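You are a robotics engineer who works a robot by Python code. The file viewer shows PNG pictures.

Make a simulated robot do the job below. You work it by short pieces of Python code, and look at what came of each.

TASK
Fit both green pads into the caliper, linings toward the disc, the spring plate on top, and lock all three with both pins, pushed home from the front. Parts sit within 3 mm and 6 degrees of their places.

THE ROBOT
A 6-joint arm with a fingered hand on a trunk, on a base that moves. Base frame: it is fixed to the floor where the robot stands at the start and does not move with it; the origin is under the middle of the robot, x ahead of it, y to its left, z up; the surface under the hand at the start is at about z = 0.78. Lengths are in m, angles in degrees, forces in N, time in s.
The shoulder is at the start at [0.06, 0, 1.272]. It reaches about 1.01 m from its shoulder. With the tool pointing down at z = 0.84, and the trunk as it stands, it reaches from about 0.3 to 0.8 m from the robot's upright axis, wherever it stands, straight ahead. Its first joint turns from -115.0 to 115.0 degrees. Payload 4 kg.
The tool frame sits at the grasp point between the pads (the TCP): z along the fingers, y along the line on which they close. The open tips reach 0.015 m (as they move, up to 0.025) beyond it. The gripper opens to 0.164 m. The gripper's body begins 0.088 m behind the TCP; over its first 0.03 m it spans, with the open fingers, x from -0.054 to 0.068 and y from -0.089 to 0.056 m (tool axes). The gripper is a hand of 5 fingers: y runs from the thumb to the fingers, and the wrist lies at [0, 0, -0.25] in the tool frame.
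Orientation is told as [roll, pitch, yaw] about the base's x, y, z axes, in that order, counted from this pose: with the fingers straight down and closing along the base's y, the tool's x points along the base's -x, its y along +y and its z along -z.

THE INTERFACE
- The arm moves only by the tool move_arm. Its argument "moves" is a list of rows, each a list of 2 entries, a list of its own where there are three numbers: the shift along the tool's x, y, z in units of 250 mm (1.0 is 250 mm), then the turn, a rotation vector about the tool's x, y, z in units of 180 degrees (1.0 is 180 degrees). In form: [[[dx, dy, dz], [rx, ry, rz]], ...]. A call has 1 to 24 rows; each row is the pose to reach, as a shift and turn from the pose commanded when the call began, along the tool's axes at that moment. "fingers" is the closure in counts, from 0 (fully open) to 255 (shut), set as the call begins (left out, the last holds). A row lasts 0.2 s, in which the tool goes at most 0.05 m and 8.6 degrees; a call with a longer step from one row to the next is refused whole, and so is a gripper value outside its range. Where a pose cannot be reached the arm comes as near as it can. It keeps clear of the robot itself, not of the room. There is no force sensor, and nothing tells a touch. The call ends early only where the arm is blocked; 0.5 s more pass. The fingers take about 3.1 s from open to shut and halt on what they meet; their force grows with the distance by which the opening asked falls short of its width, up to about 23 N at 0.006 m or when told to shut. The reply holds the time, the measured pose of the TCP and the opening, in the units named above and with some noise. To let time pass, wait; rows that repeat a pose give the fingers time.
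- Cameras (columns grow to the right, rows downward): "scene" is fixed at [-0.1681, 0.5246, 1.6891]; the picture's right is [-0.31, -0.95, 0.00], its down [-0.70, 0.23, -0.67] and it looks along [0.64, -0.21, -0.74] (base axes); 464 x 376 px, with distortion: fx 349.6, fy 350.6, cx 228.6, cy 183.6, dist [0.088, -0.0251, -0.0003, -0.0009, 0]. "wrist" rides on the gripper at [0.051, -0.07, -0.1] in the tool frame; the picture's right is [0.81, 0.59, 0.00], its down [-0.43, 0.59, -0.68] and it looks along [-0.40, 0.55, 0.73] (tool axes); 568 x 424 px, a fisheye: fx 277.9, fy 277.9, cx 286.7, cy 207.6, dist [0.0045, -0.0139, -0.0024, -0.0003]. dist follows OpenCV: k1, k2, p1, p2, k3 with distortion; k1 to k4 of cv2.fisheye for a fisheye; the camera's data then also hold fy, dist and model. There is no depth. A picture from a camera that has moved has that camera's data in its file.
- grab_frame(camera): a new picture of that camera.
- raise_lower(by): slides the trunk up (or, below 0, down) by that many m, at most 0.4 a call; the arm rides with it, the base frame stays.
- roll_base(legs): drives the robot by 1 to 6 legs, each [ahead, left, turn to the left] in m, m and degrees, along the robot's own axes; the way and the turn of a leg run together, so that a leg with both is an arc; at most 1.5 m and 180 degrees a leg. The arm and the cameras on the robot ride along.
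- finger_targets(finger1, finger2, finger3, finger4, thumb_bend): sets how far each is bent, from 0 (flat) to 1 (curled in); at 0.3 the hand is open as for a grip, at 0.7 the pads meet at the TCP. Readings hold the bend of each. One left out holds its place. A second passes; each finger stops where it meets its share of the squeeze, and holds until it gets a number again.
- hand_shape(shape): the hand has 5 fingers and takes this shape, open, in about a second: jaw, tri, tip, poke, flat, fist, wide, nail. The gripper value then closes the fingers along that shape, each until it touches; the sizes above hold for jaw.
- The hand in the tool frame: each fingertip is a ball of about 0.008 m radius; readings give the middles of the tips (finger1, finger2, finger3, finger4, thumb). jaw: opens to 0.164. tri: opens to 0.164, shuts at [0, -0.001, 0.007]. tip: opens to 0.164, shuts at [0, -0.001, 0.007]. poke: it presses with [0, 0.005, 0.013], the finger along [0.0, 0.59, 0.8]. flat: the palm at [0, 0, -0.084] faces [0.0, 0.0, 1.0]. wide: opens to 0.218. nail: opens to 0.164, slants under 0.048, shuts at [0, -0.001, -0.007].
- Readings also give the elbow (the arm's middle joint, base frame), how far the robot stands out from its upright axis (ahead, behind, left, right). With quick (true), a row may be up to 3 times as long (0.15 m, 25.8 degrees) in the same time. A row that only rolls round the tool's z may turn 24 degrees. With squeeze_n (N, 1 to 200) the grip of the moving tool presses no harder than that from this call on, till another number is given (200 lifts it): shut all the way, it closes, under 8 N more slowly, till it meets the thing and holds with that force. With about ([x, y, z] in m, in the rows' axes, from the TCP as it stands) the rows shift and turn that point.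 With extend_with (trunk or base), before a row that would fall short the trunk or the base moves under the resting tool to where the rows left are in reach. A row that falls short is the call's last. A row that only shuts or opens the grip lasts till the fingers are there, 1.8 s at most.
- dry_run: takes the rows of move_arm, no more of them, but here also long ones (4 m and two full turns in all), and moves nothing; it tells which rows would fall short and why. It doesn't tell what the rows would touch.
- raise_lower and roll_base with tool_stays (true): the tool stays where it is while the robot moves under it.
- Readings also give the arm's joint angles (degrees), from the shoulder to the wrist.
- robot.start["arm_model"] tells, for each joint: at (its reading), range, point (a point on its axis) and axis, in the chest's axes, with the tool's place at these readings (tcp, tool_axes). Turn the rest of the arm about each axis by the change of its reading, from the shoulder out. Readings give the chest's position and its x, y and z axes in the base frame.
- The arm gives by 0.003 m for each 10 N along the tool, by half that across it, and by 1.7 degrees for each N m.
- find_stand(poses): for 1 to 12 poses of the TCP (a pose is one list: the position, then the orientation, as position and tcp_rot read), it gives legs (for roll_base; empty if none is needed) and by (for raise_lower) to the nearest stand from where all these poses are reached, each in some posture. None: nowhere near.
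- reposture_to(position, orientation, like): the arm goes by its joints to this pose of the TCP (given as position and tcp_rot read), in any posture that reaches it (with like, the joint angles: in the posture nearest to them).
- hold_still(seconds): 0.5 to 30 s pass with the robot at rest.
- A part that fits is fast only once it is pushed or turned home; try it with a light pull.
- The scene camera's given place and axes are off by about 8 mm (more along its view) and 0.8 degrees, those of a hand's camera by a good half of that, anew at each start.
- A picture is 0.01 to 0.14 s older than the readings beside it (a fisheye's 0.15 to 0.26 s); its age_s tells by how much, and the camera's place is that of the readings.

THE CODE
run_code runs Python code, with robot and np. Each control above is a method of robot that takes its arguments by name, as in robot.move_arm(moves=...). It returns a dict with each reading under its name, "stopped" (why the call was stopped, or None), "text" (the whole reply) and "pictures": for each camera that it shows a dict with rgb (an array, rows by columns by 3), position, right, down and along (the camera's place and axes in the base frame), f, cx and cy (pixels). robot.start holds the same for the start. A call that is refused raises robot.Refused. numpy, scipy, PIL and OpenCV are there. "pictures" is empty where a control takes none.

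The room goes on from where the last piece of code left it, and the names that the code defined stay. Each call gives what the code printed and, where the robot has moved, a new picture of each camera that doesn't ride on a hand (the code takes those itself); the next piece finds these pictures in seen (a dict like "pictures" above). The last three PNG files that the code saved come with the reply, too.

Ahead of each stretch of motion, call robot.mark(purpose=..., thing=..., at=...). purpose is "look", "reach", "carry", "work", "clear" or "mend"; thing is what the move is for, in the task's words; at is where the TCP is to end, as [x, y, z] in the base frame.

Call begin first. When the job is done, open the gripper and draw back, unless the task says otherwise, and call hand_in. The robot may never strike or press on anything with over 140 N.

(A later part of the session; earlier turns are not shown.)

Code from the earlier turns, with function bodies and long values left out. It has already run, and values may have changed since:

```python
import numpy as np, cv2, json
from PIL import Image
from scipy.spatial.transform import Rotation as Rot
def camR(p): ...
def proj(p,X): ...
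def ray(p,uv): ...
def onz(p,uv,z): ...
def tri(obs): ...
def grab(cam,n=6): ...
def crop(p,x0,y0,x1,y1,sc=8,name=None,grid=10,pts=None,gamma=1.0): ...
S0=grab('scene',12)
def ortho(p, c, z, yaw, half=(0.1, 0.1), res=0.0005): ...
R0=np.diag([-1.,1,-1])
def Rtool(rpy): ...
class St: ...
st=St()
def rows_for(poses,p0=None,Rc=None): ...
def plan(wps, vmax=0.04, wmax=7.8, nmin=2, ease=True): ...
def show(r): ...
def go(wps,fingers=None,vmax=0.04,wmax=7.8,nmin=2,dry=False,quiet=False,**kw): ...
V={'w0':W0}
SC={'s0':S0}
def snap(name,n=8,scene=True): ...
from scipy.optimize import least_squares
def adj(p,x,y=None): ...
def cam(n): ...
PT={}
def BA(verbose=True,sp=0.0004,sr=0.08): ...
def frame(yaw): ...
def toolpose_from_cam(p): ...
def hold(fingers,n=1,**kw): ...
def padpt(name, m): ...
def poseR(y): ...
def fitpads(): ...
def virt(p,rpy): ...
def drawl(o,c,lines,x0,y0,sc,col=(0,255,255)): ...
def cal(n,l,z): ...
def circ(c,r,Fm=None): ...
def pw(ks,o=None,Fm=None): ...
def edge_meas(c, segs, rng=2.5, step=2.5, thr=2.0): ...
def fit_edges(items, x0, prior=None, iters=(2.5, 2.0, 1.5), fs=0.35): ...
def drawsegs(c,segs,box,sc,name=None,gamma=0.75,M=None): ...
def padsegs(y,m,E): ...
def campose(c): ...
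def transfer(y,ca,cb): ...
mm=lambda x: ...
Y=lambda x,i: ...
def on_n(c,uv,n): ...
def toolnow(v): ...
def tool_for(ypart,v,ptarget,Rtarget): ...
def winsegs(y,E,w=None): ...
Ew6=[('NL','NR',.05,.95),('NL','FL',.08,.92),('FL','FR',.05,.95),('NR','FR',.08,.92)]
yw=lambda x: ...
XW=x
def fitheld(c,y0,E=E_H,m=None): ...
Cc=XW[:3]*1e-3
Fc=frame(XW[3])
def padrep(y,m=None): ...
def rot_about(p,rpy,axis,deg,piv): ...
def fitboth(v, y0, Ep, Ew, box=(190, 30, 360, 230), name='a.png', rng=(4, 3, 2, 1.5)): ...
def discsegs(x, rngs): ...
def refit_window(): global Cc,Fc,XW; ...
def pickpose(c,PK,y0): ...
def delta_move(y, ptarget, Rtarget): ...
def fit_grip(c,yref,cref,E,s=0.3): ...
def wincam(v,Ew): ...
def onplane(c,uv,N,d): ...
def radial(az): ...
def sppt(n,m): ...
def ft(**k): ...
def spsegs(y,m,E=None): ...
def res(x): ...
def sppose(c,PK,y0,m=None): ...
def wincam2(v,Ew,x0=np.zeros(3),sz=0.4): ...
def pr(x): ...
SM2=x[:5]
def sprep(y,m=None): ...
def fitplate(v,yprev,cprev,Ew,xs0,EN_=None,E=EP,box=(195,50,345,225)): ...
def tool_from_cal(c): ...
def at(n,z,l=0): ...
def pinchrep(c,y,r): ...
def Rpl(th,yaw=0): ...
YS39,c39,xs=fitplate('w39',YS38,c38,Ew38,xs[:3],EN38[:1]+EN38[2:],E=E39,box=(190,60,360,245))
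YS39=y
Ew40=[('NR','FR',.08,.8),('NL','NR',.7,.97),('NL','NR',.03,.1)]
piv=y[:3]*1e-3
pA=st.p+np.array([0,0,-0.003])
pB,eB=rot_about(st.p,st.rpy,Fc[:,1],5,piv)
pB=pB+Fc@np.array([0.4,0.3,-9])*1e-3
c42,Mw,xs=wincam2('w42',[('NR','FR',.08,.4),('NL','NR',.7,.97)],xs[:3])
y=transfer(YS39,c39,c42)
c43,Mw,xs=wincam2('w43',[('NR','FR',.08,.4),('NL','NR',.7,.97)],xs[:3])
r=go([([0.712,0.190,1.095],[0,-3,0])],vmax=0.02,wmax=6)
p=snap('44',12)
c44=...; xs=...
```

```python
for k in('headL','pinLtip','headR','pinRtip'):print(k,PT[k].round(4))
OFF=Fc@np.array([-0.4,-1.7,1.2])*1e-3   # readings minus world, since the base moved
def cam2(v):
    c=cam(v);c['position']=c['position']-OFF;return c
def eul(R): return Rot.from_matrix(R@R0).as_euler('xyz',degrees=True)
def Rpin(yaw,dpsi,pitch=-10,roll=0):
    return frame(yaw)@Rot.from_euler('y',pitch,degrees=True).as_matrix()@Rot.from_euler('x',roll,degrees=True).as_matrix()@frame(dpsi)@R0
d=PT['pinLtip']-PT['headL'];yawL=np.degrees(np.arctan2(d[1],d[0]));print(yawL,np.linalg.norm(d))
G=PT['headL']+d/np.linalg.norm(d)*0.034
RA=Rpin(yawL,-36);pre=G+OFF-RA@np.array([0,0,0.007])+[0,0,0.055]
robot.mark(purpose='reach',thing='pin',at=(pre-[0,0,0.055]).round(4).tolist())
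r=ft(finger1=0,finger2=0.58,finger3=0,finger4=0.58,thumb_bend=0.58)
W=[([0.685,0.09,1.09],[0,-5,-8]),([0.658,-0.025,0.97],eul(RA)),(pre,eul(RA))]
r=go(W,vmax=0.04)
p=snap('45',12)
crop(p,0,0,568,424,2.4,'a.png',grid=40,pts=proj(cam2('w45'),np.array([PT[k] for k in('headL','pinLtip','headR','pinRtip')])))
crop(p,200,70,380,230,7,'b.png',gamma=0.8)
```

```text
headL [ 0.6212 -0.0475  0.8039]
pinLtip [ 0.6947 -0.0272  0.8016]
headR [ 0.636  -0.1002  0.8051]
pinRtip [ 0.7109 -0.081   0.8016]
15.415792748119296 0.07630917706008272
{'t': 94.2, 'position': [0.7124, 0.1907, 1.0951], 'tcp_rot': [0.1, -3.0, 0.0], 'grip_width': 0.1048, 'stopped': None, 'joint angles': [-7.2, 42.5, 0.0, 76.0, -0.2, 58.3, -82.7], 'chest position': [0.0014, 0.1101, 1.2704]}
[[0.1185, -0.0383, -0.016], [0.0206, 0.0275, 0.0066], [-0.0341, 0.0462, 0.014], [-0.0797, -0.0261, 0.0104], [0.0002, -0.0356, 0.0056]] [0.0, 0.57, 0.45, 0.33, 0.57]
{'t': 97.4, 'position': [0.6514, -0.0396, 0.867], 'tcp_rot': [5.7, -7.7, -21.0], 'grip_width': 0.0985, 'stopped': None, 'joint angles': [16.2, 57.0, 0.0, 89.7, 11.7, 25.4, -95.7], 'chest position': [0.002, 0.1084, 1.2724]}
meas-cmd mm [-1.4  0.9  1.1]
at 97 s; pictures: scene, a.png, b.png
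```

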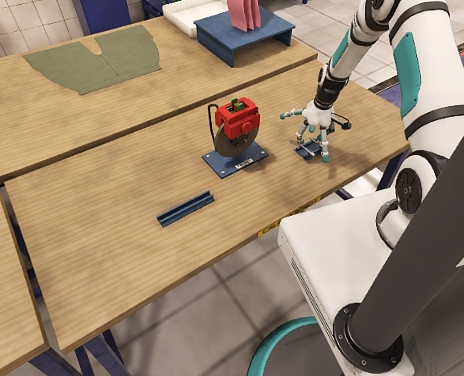

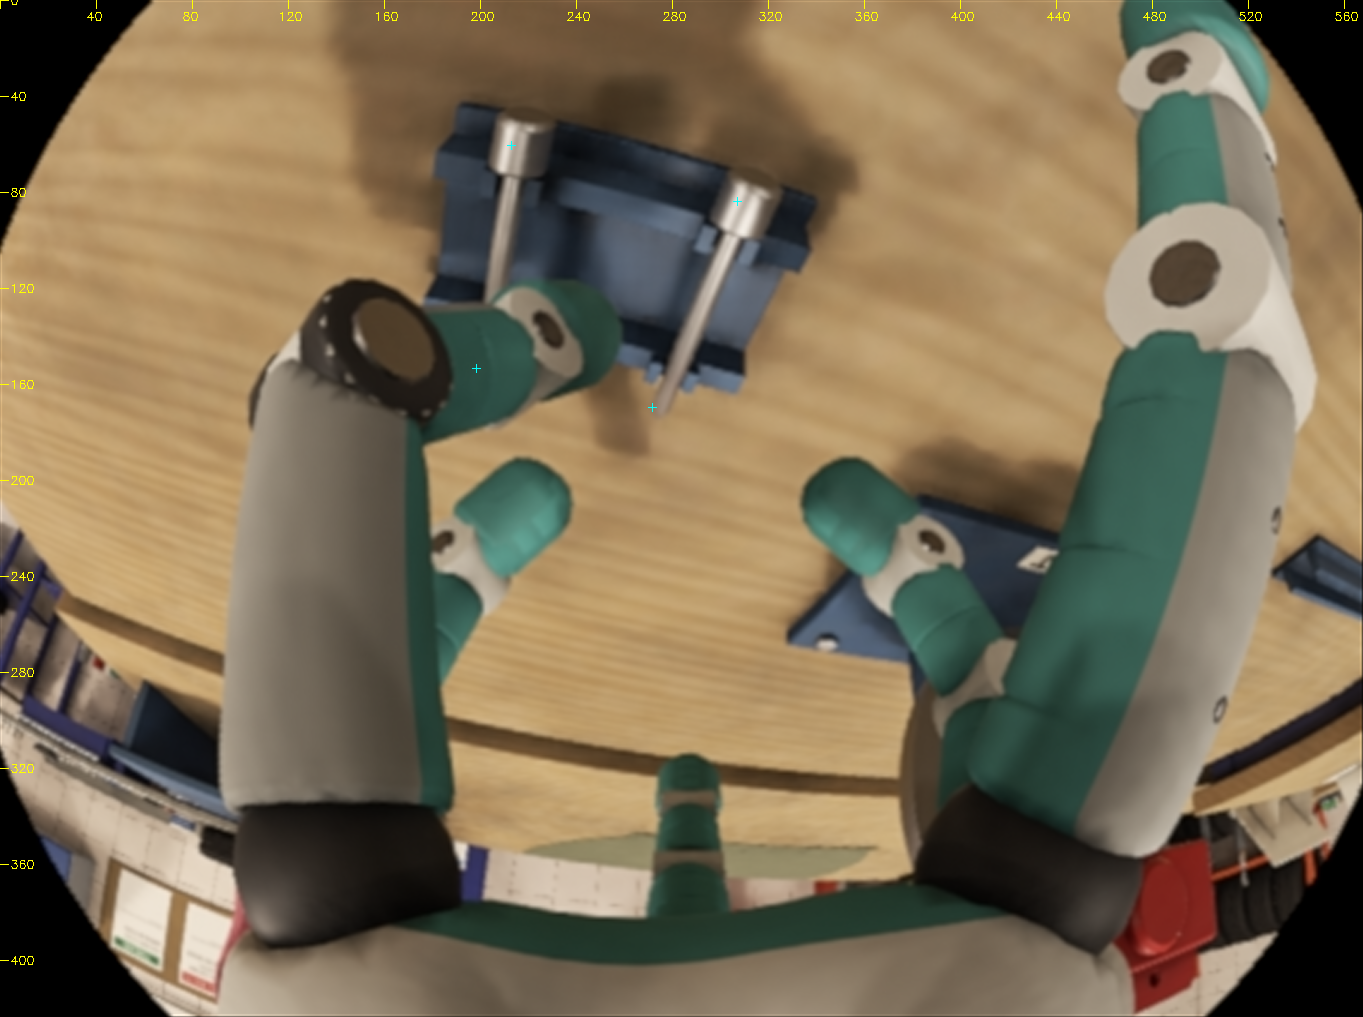

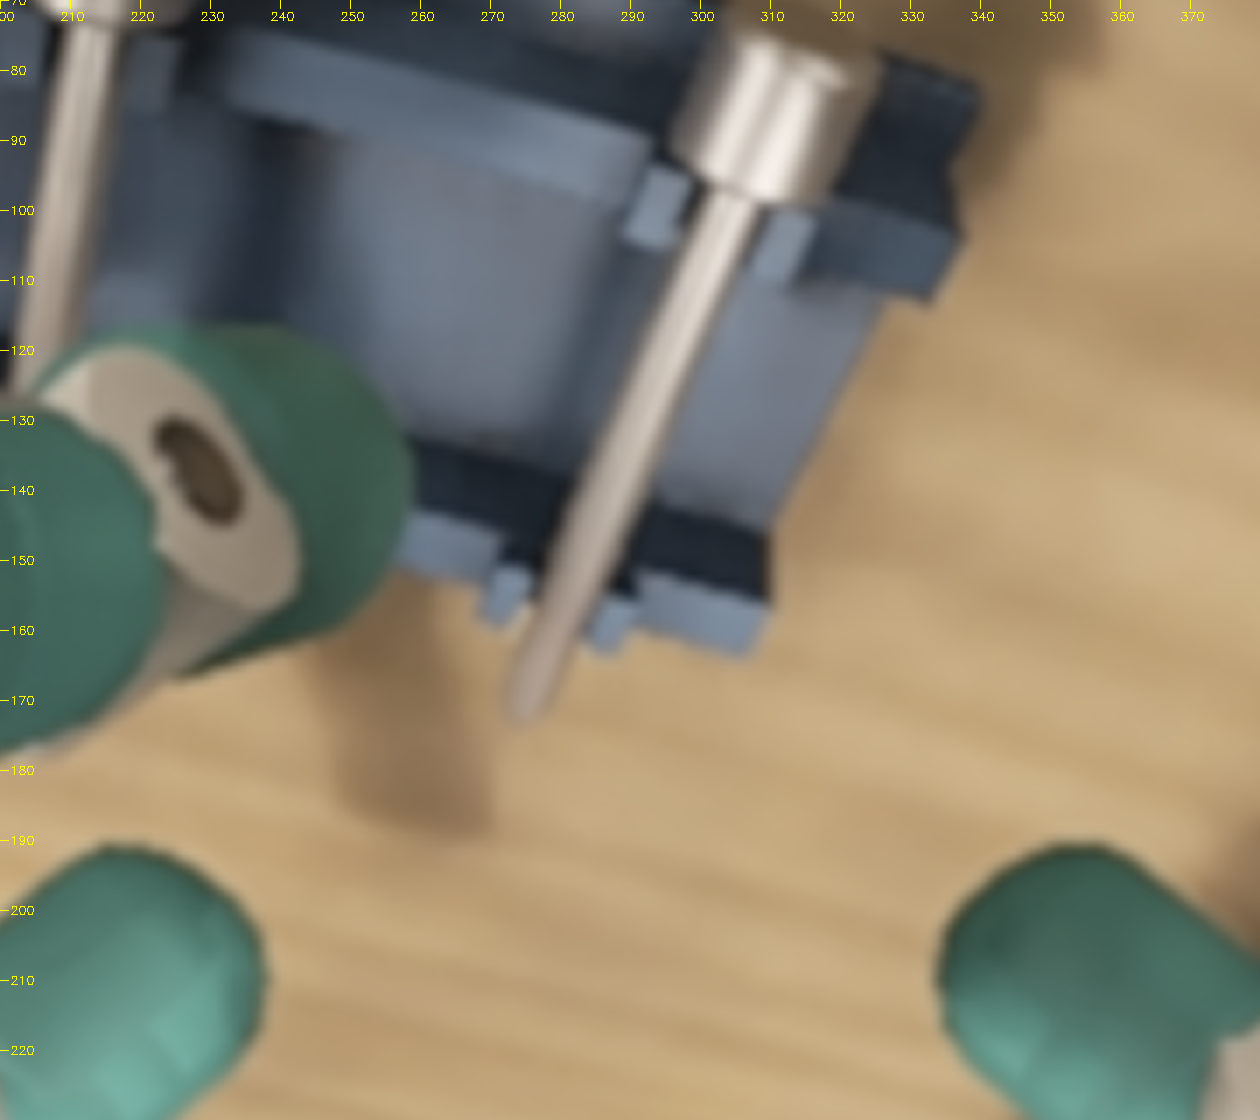

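```python
print(r['fingertips'],r['bend'])
crop(V['w45'],275,55,345,125,14,'a.png',gamma=0.7);crop(V['w45'],175,35,245,105,14,'b.png',gamma=0.7);crop(V['w45'],255,135,315,185,16,'c.png',gamma=0.8)
```

```text
[[0.1126, -0.0374, -0.0112], [0.0202, 0.0284, 0.0069], [-0.0699, 0.0946, -0.0096], [-0.0331, -0.0105, 0.0057], [0.0002, -0.0356, 0.0056]] [0.0, 0.57, 0.04, 0.57, 0.57]
at 97 s; pictures: a.png, b.png, c.png
```

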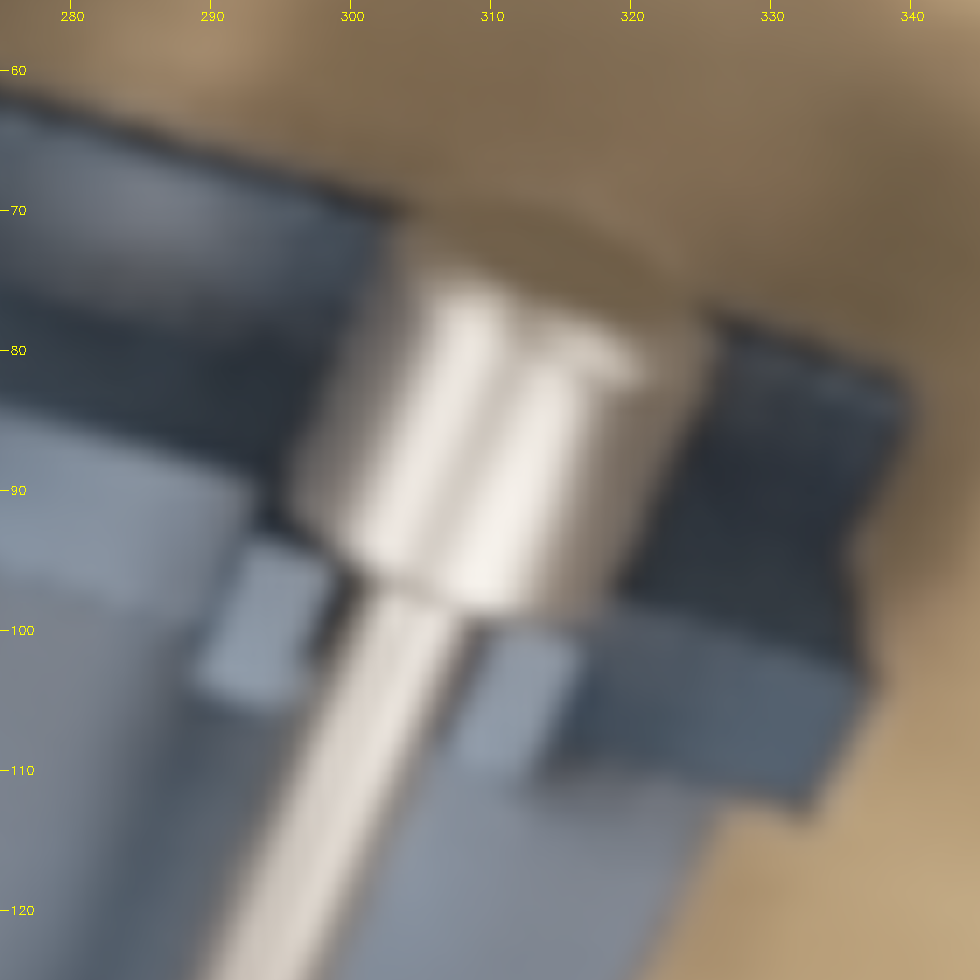

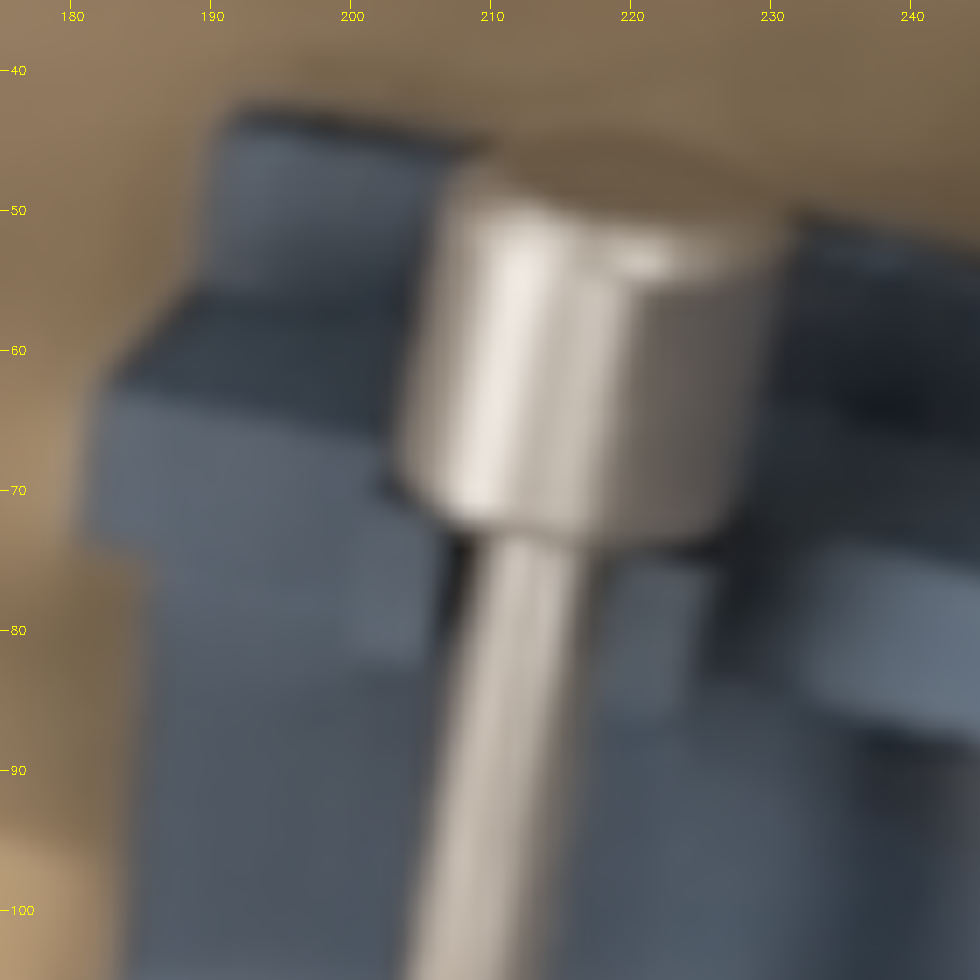

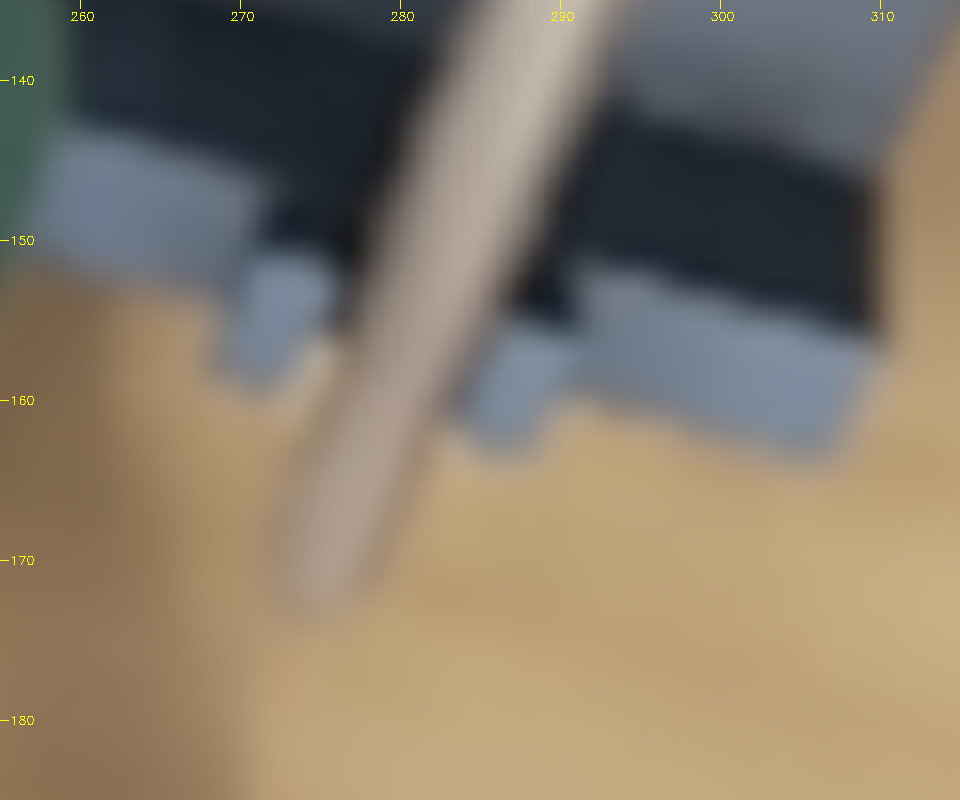

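```python
def pinsegs(c,H,d,m,parts):
    # H: centre of the head's underside, d: unit axis toward the tip; m: rs,rh,Lh,Ls (mm); parts: (kind,side,s0,s1)
    out=[];v=H-np.array(c['position']);u=np.cross(d,v);u/=np.linalg.norm(u)
    for kind,side,s0,s1 in parts:
        rr=(m[0] if kind=='s' else m[1])*1e-3*side
        out.append((H+d*s0*1e-3+u*rr,H+d*s1*1e-3+u*rr,0,1))
    return out
def dirv(yaw,pit): return frame(yaw)@np.array([np.cos(np.radians(pit)),0,np.sin(np.radians(pit))])
c45=cam2('w45')
PK={'L':{'w45':dict(e=(314.5,73.5),u=(307.1,93.7),t=(274.3,174)),'w6':dict(e=(121.3,59),u=(126.6,63.8),t=(152.4,89.8)),'w2':dict(m=(57.7,250.3)),'w1':dict(t=(103,158.3)),'w0':dict(t=(116,39.5)),'s0':dict(m=(312.3,153.3),t=(298,143))},
'R':{'w45':dict(e=(219.5,48.3),u=(215.7,69)),'w6':dict(e=(105.3,80),u=(110.6,84.6),t=(135.4,109.6)),'w2':dict(m=(52.3,260),t=(84,281.3)),'w1':dict(t=(85.3,165)),'w0':dict(t=(95.5,29.5)),'s0':dict(m=(323.5,146.7),t=(309,137.3))}}
def res(x):
    r=[]
    for i,k in enumerate('LR'):
        H=np.r_[x[3*i:3*i+2],x[6]]*1e-3;d=dirv(x[3*i+2],0);S=dict(e=-x[7],u=0,m=-x[7]/2,t=x[8])
        for v,o in PK[k].items():
            c=cam(v)
            if v=='w45':c=dict(c45,position=c45['position']+x[9:12]*1e-3)
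            r.append((proj(c,np.array([H+d*S[n]*1e-3 for n in o]))-np.array(list(o.values()))).ravel())
    return np.r_[np.concatenate(r),x[9:12]/[3,3,2]]
s=least_squares(res,[628,-45,15.4,643,-98,15.4,802,13,71,0,0,0],loss='soft_l1');XP=s.x;print(XP.round(1),np.abs(s.fun).max().round(1))
c45=dict(c45,position=c45['position']+XP[9:12]*1e-3)
HL=np.r_[XP[0:2],XP[6]]*1e-3;dL=dirv(XP[2],0);HR=np.r_[XP[3:5],XP[6]]*1e-3;dR=dirv(XP[5],0)
parts=[('s',1,12,62),('s',-1,12,62),('h',1,-10,-1),('h',-1,-10,-1)]
x,sd,e,M=fit_edges([(c45,lambda x:pinsegs(c45,HL+frame(XP[2])@[0,x[2]*1e-3,0],dirv(XP[2]+x[3],0),x,parts))],[3,6.7,0,0],iters=(2,1.5));print('radii',x.round(2),e)
PINM=[x[0],x[1],XP[7],XP[8]]
Fp=frame(XP[2])
for nm,uv,z in[('nearrail',(337.3,103.3),-3),('nearrail',(332.5,113.7),-3),('farrail',(310.3,156),-3),('farrail',(306.7,164.5),-3),('earL',(310.3,100),3),('earL',(316.8,101.3),3),('earL',(312.5,111.3),3),('earR',(292.7,93),3),('earR',(299,95.3),3),('earR',(288.5,104),3),('base',(340.3,82.7),-18),('railfoot',(335.3,94),-18)]:
    print(nm,[(Fp.T@(onz(c45,[uv],HL[2]+zz*1e-3)[0]-HL)*1e3).round(1).tolist() for zz in(z,z-3)])
drawsegs(c45,pinsegs(c45,HL,dL,PINM,[('s',1,0,XP[8]),('s',-1,0,XP[8]),('h',1,-XP[7],0),('h',-1,-XP[7],0)])+pinsegs(c45,HR,dR,PINM,[('s',1,0,XP[8]),('s',-1,0,XP[8]),('h',1,-XP[7],0),('h',-1,-XP[7],0)]),(175,35,345,185),7,'a.png',M=M[0])
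```

```text
[627.3 -46.   16.1 642.  -98.6  15.6 803.5  13.7  70.7   0.9  -2.1  -0.6] 1.2
radii [ 2.22  6.83  0.23 -0.93] 0.4082387151435962
nearrail [[1.5, 20.3, -3.0], [3.0, 21.3, -6.0]]
nearrail [[9.6, 20.5, -3.0], [11.3, 21.5, -6.0]]
farrail [[48.1, 19.8, -3.0], [50.5, 20.8, -6.0]]
farrail [[56.8, 20.3, -3.0], [59.4, 21.2, -6.0]]
earL [[1.9, 2.9, 3.0], [3.5, 3.5, 0.0]]
earL [[1.4, 6.7, 3.0], [3.0, 7.4, 0.0]]
earL [[8.9, 6.8, 3.0], [10.6, 7.5, 0.0]]
earR [[0.8, -8.2, 3.0], [2.4, -7.8, 0.0]]
earR [[1.1, -4.3, 3.0], [2.7, -3.8, 0.0]]
earR [[8.7, -8.2, 3.0], [10.5, -7.8, 0.0]]
base [[-6.1, 20.7, -18.0], [-4.8, 21.6, -21.0]]
railfoot [[2.9, 21.0, -18.0], [4.3, 21.9, -21.0]]
at 97 s; pictures: a.png
```

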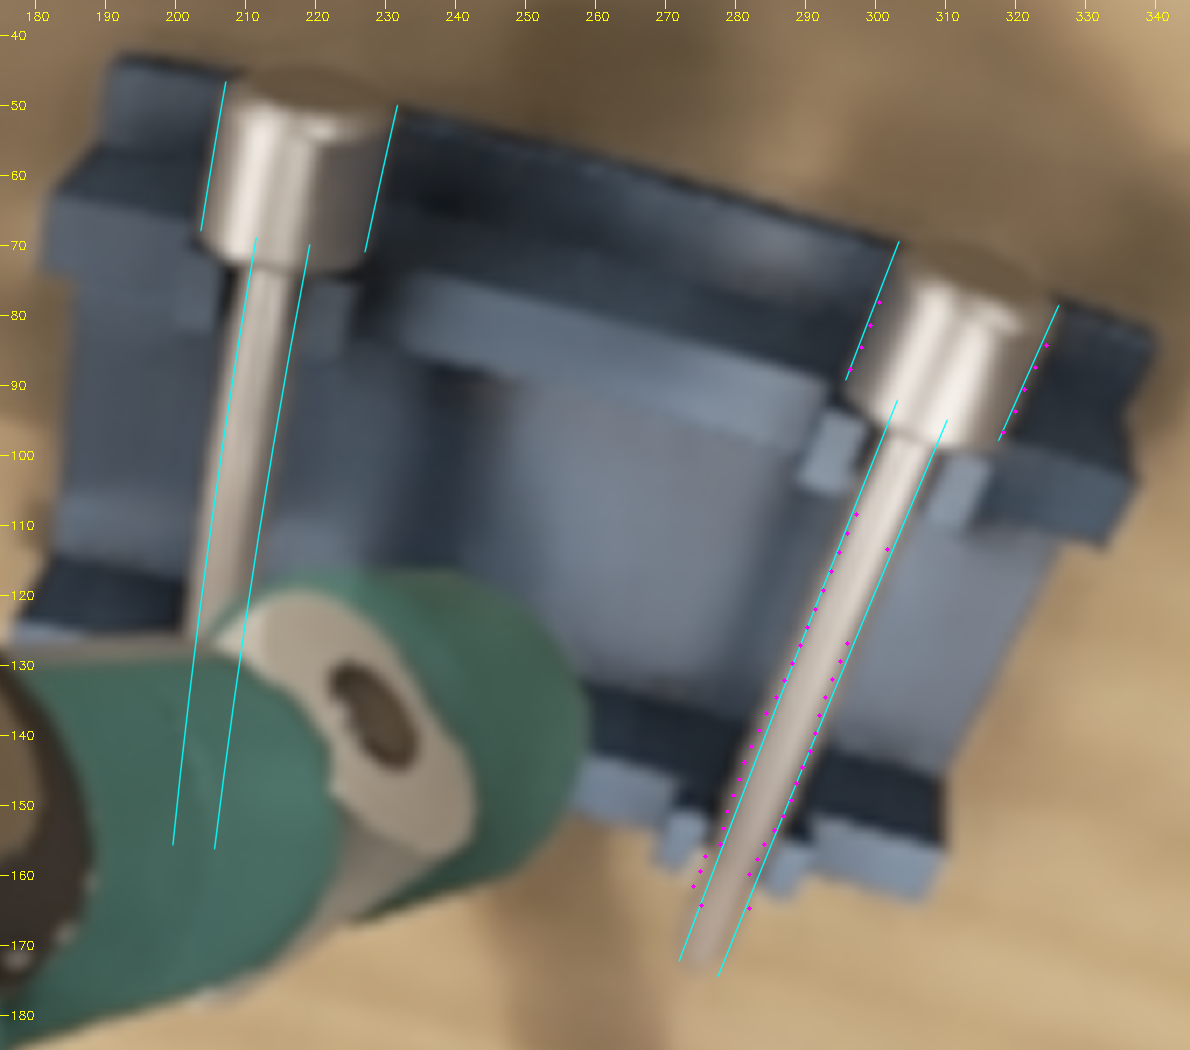

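```python
PINM=[3.0,7.0,14.0,70.5]
OFFP=OFF-XP[9:12]*1e-3
yawP=15.5;dL=dirv(yawP,0);dR=dirv(yawP,0)
RC=Rpin(yawP,-90,pitch=-14);Pt=np.array([0,-0.0045,0.007])
grL=HL-0.008*dL+OFFP-RC@Pt;print(grL,eul(RC))
robot.mark(purpose='reach',thing='pin',at=grL.round(4).tolist())
r=ft(finger1=0.59,finger2=0,finger3=0,finger4=0.59,thumb_bend=0.58)
r=go([(grL+[0,0,0.032],eul(RC))],vmax=0.02,wmax=6);print(r['fingertips'],r['bend'])
p=snap('46',12,scene=False);c46=cam('w46');c46['position']=c46['position']-OFFP
def pinall(c,H,d): return pinsegs(c,H,d,PINM,[('s',1,0,PINM[3]),('s',-1,0,PINM[3]),('h',1,-PINM[2],0),('h',-1,-PINM[2],0)])
drawsegs(c46,pinall(c46,HL,dL)+pinall(c46,HR,dR),(150,80,420,300),4.8,'a.png')
```

```text
[ 0.62132239 -0.04712445  0.81314149] [ 14.    0.  -74.5]
{'t': 98.7, 'position': [0.6514, -0.0397, 0.867], 'tcp_rot': [5.7, -7.7, -21.0], 'grip_width': 0.0583, 'stopped': None, 'joint angles': [16.2, 57.0, 0.0, 89.7, 11.7, 25.4, -95.7], 'chest position': [0.0021, 0.1083, 1.2724]}
[[0.0731, -0.0229, 0.0104], [0.0473, 0.0649, 0.0065], [-0.0699, 0.0946, -0.0096], [-0.0294, -0.0094, 0.0059], [0.0002, -0.0356, 0.0056]] [0.36, 0.35, 0.04, 0.59, 0.57]
{'t': 101.4, 'position': [0.6204, -0.0465, 0.847], 'tcp_rot': [13.8, -0.1, -74.7], 'grip_width': 0.024, 'stopped': None, 'joint angles': [18.8, 56.2, 0.0, 97.6, 28.4, 16.4, -60.8], 'chest position': [0.0019, 0.1082, 1.2724]}
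meas-cmd mm [-0.9  0.6  1.9]
[[0.0291, -0.0095, 0.0071], [0.0662, 0.0921, -0.0095], [-0.0699, 0.0946, -0.0096], [-0.0294, -0.0094, 0.0059], [0.0002, -0.0356, 0.0056]] [0.59, 0.1, 0.04, 0.59, 0.57]
at 101 s; pictures: scene, a.png
```

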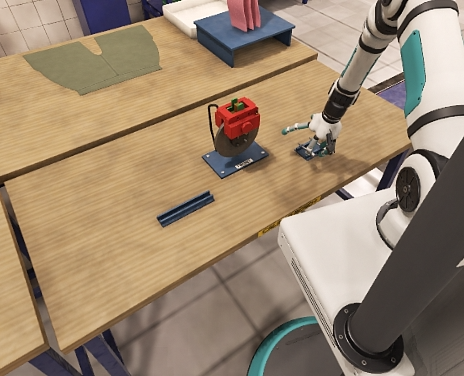

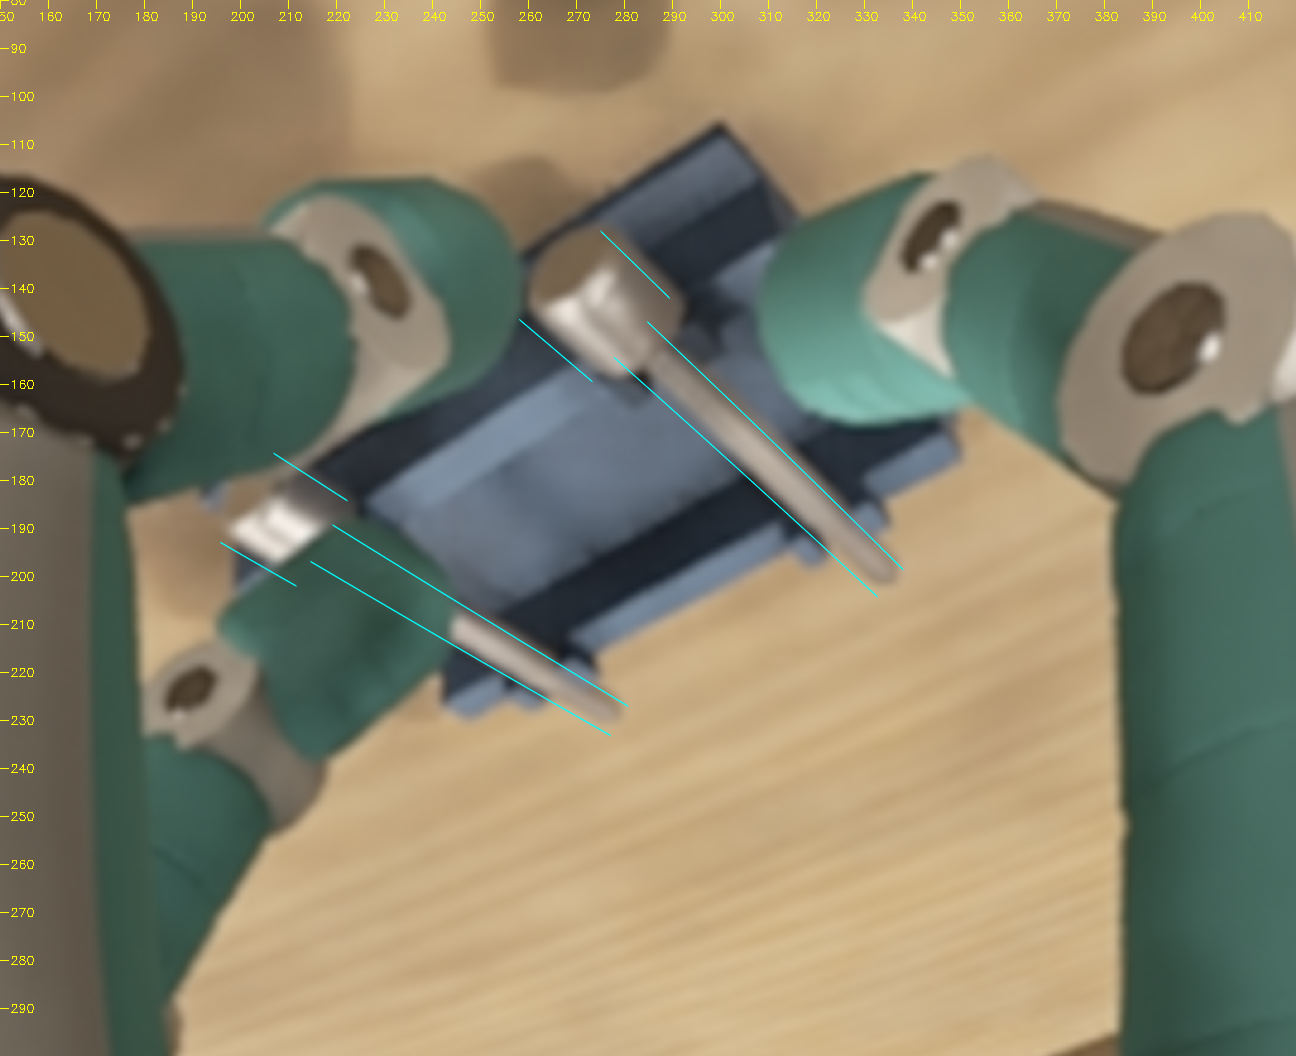

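```python
crop(V['w46'],250,110,360,215,11,'a.png',gamma=0.75)
ca,cb=cam('w45'),cam('w46')
for nm,a,b in[('end',(314.5,73.5),(268.3,135.5)),('und',(307.1,93.7),(283,149.5)),('tip',(274.3,174),(335.5,200.8)),('rail',(306.7,164.5),(350.5,175.5)),('base',(340.3,82.7),(300.3,105.3))]:
    X,e=tri([(ca,a),(cb,b)]);print(nm,(frame(yawP).T@(X-HL-OFFP)*1e3).round(1),e)
print(toolpose_from_cam(V['w46']),st.p)
```

```text
end [-12.5   0.2  -2.9] [array([0. , 0.3]), array([-0.2, -0.1])]
und [ 1.   0.6 -1.5] [array([0. , 0.3]), array([-0.2, -0.1])]
tip [71.   0.4 -0.3] [array([-0.1, -0.7]), array([0.5, 0.4])]
rail [57.7 21.2 -4.7] [array([-0.1, -0.5]), array([0.4, 0.3])]
base [ -4.9  21.7 -21.6] [array([-0. , -0.2]), array([0.2, 0.1])]
(array([ 0.62049871, -0.04675026,  0.84681292]), array([ 13.9321779 ,  -0.01707541, -74.71089014])) [ 0.62132239 -0.04712445  0.84514149]
at 101 s; pictures: a.png
```

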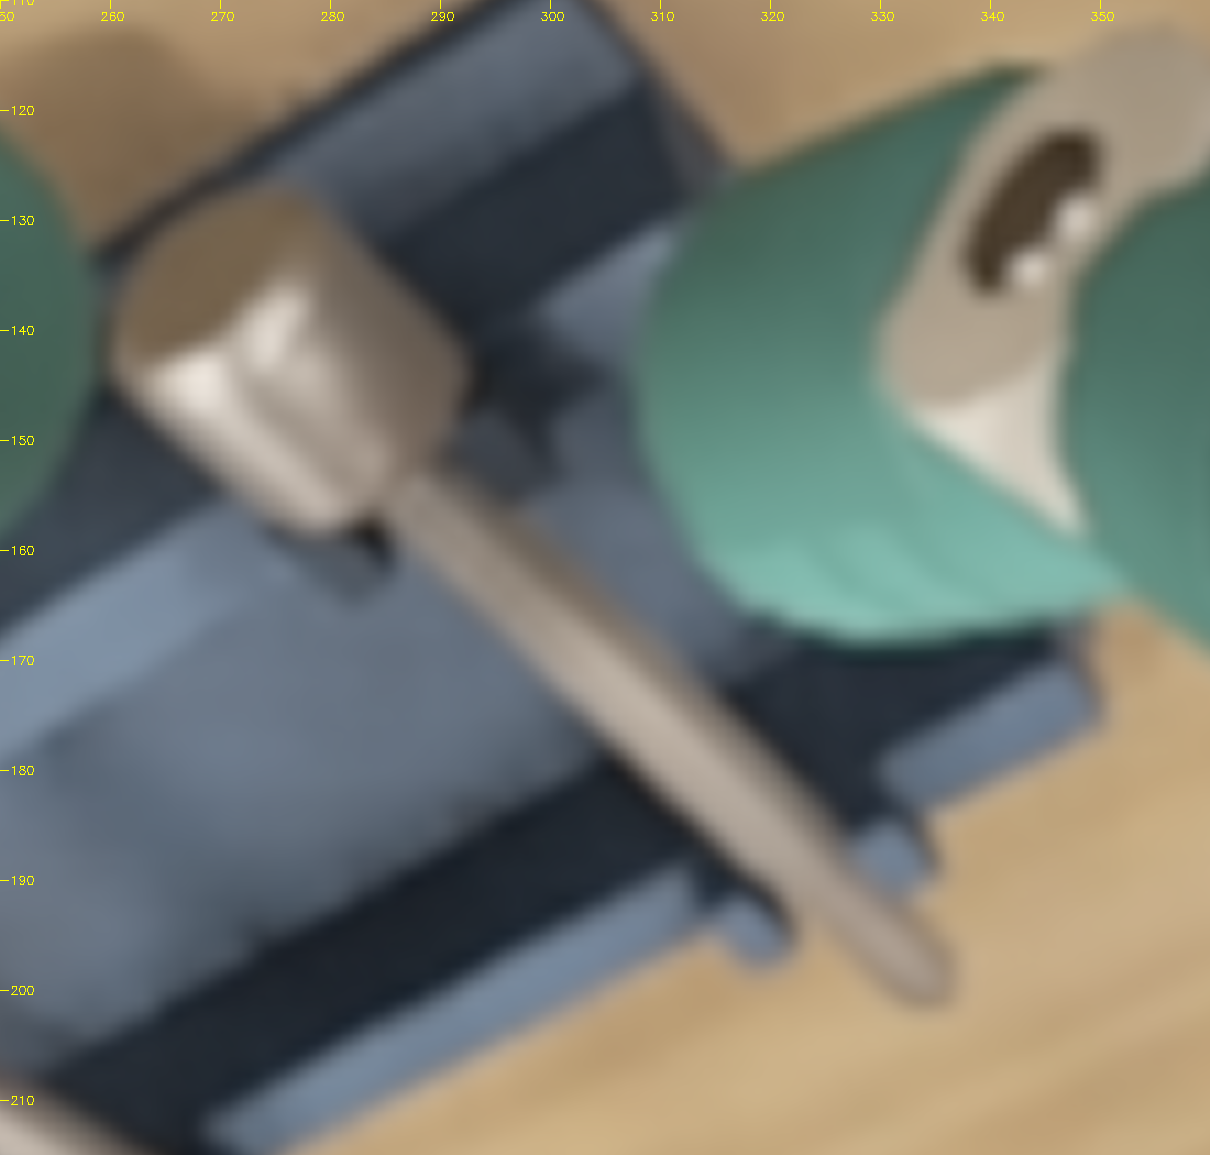

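```python
corr=frame(yawP)@np.array([1,0.4,-1.6])*1e-3
HL2=HL+OFFP+corr;HR2=HR+OFFP+corr
tgt=HL2-0.008*dL-RC@Pt;e_mc=np.array([-0.85,0.5,1.8])*1e-3
r=go([(tgt-e_mc,eul(RC)+[0,0,0.2])],vmax=0.007);print('target',tgt.round(4),toolpose_from_cam(snap('47',12,scene=False)))
c47=cam('w47')
drawsegs(c47,pinall(c47,HL2,dL),(220,110,400,290),6.5,'a.png')
```

```text
{'t': 103.0, 'position': [0.6222, -0.0463, 0.811], 'tcp_rot': [13.9, -0.1, -74.6], 'grip_width': 0.024, 'stopped': None, 'joint angles': [18.7, 61.3, 0.0, 94.3, 31.6, 14.8, -64.1], 'chest position': [0.002, 0.1082, 1.2724]}
meas-cmd mm [-0.8  0.7  1.3]
target [ 0.6222 -0.0465  0.8115] (array([ 0.62259811, -0.04683687,  0.81064411]), array([ 13.82655058,  -0.02287614, -74.6172209 ]))
at 103 s; pictures: scene, a.png
```

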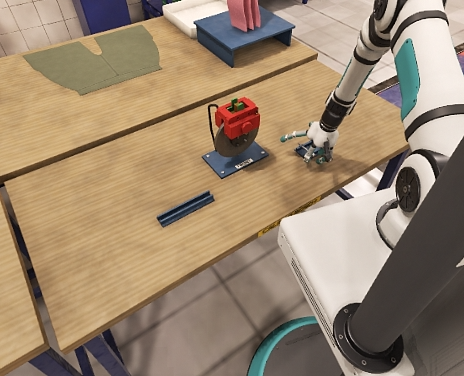

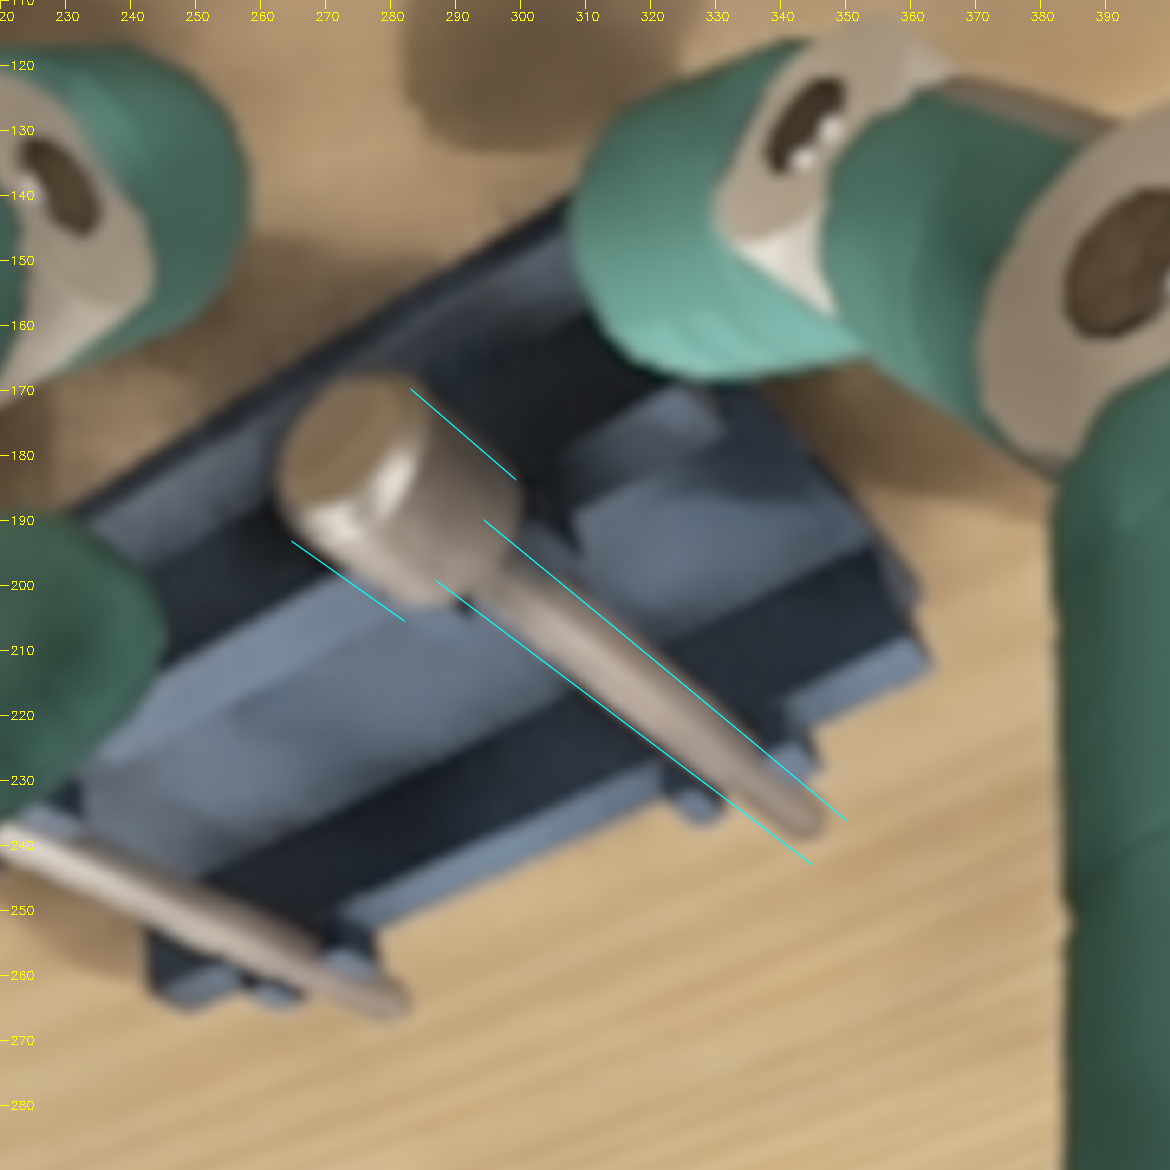

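```python
r=ft(finger1=0.705,finger4=0.705,thumb_bend=0.635)
p=snap('48',12,scene=False);c48=cam('w48')
drawsegs(c48,pinall(c48,HL2,dL),(220,110,400,290),6.5,'a.png')
```

```text
{'t': 104.3, 'position': [0.6221, -0.0464, 0.8113], 'tcp_rot': [13.9, -0.1, -74.6], 'grip_width': 0.0083, 'stopped': None, 'joint angles': [18.7, 61.3, 0.0, 94.3, 31.6, 14.8, -64.2], 'chest position': [0.0019, 0.1082, 1.2724]}
[[0.0123, -0.0038, 0.0089], [0.0662, 0.0921, -0.0095], [-0.0699, 0.0946, -0.0096], [-0.0135, -0.0041, 0.0093], [0.0002, -0.0222, 0.0075]] [0.66, 0.1, 0.04, 0.66, 0.63]
at 104 s; pictures: scene, a.png
```

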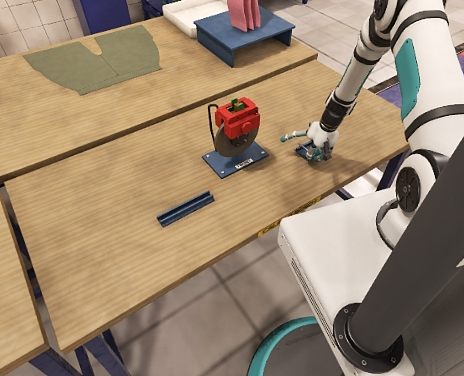

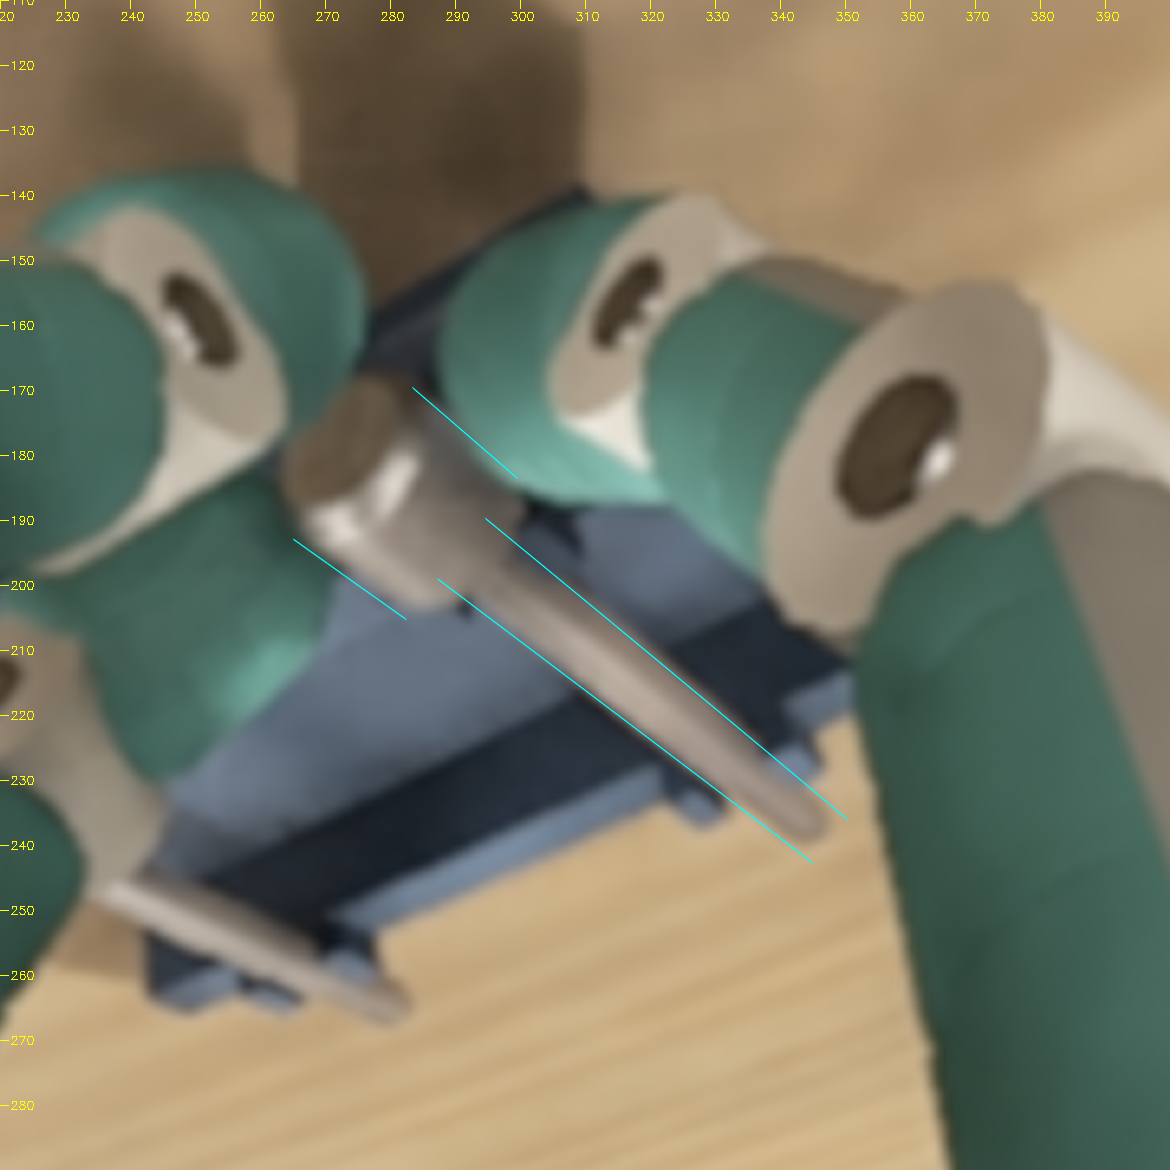

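```python
r=ft(thumb_bend=0.658)
p=snap('49',10,scene=False);c49=cam('w49')
robot.mark(purpose='carry',thing='pin',at=(cal(-34-8+4.5,20.8,-12.7+8)).round(4).tolist())
r=go([(st.p+[0,0,0.035],st.rpy)],vmax=0.008);print(r['fingertips'])
p=snap('50',12)
Image.fromarray(np.hstack([crop(V['w49'],245,140,365,260,5.6,gamma=0.75),crop(V['w50'],245,140,365,260,5.6,gamma=0.75)])).save('a.png')
```

```text
{'t': 105.2, 'position': [0.6212, -0.0467, 0.8107], 'tcp_rot': [13.9, -0.1, -74.6], 'grip_width': 0.0053, 'stopped': None, 'joint angles': [18.7, 61.3, 0.0, 94.3, 31.5, 14.8, -64.1], 'chest position': [0.0018, 0.1082, 1.2724]}
[[0.011, -0.0027, 0.0092], [0.0662, 0.0921, -0.0095], [-0.0699, 0.0946, -0.0096], [-0.0132, -0.0027, 0.0101], [-0.0003, -0.0179, 0.0065]] [0.66, 0.1, 0.04, 0.66, 0.65]
{'t': 106.9, 'position': [0.6222, -0.0473, 0.8455], 'tcp_rot': [13.9, -0.1, -74.6], 'grip_width': 0.0053, 'stopped': None, 'joint angles': [18.8, 56.4, 0.0, 97.1, 28.0, 16.6, -60.5], 'chest position': [0.0019, 0.1082, 1.2724]}
meas-cmd mm [-0.8 -0.3  0.8]
[[0.011, -0.0027, 0.0092], [0.0662, 0.0921, -0.0095], [-0.0699, 0.0946, -0.0096], [-0.0132, -0.0027, 0.0101], [-0.0003, -0.0179, 0.0065]]
at 107 s; pictures: scene, a.png
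```

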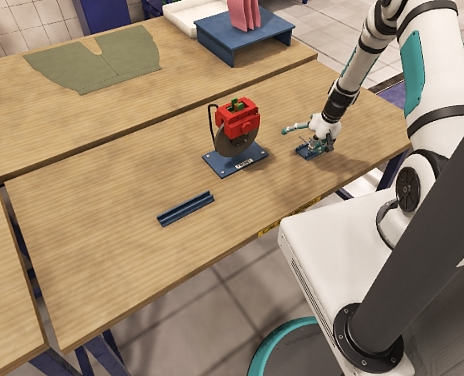

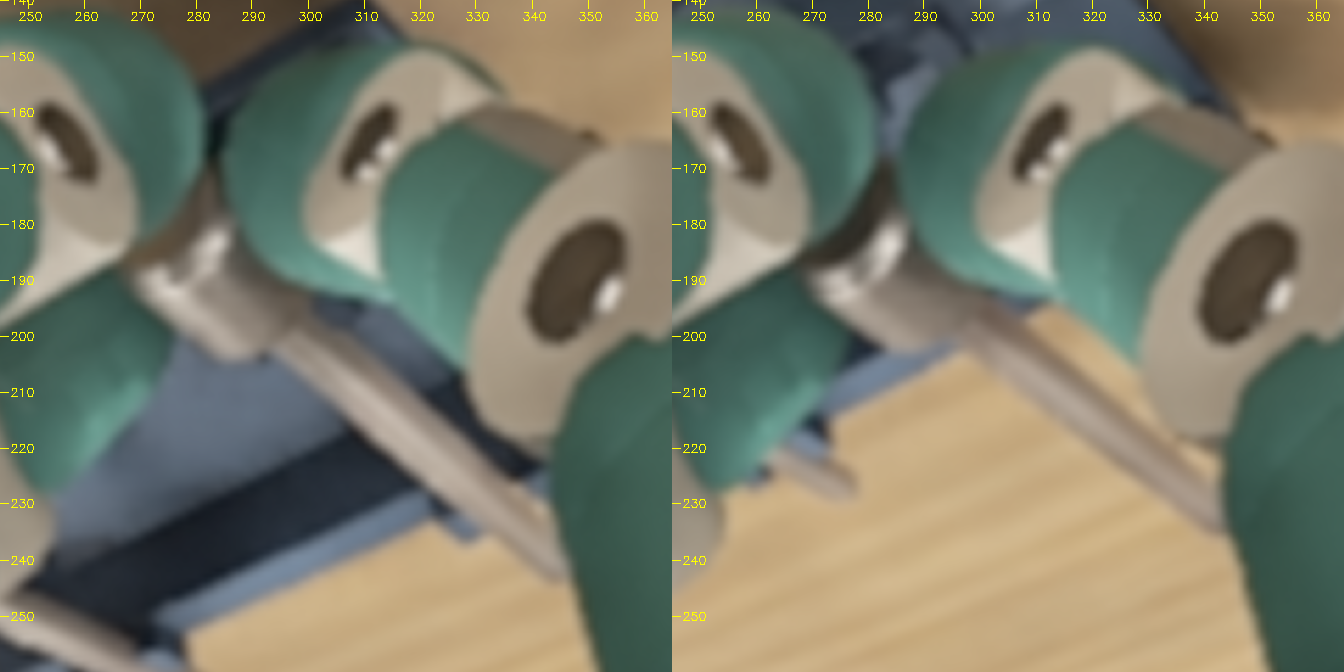

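```python
a=crop(SC['s50'],278,110,338,165,12);b=crop(S0,278,110,338,165,12)
Image.fromarray(np.hstack([a,b])).save('a.png')
crop(V['w50'],255,160,355,250,12,'b.png',gamma=0.75)
```

```text
at 107 s; pictures: a.png, b.png
```

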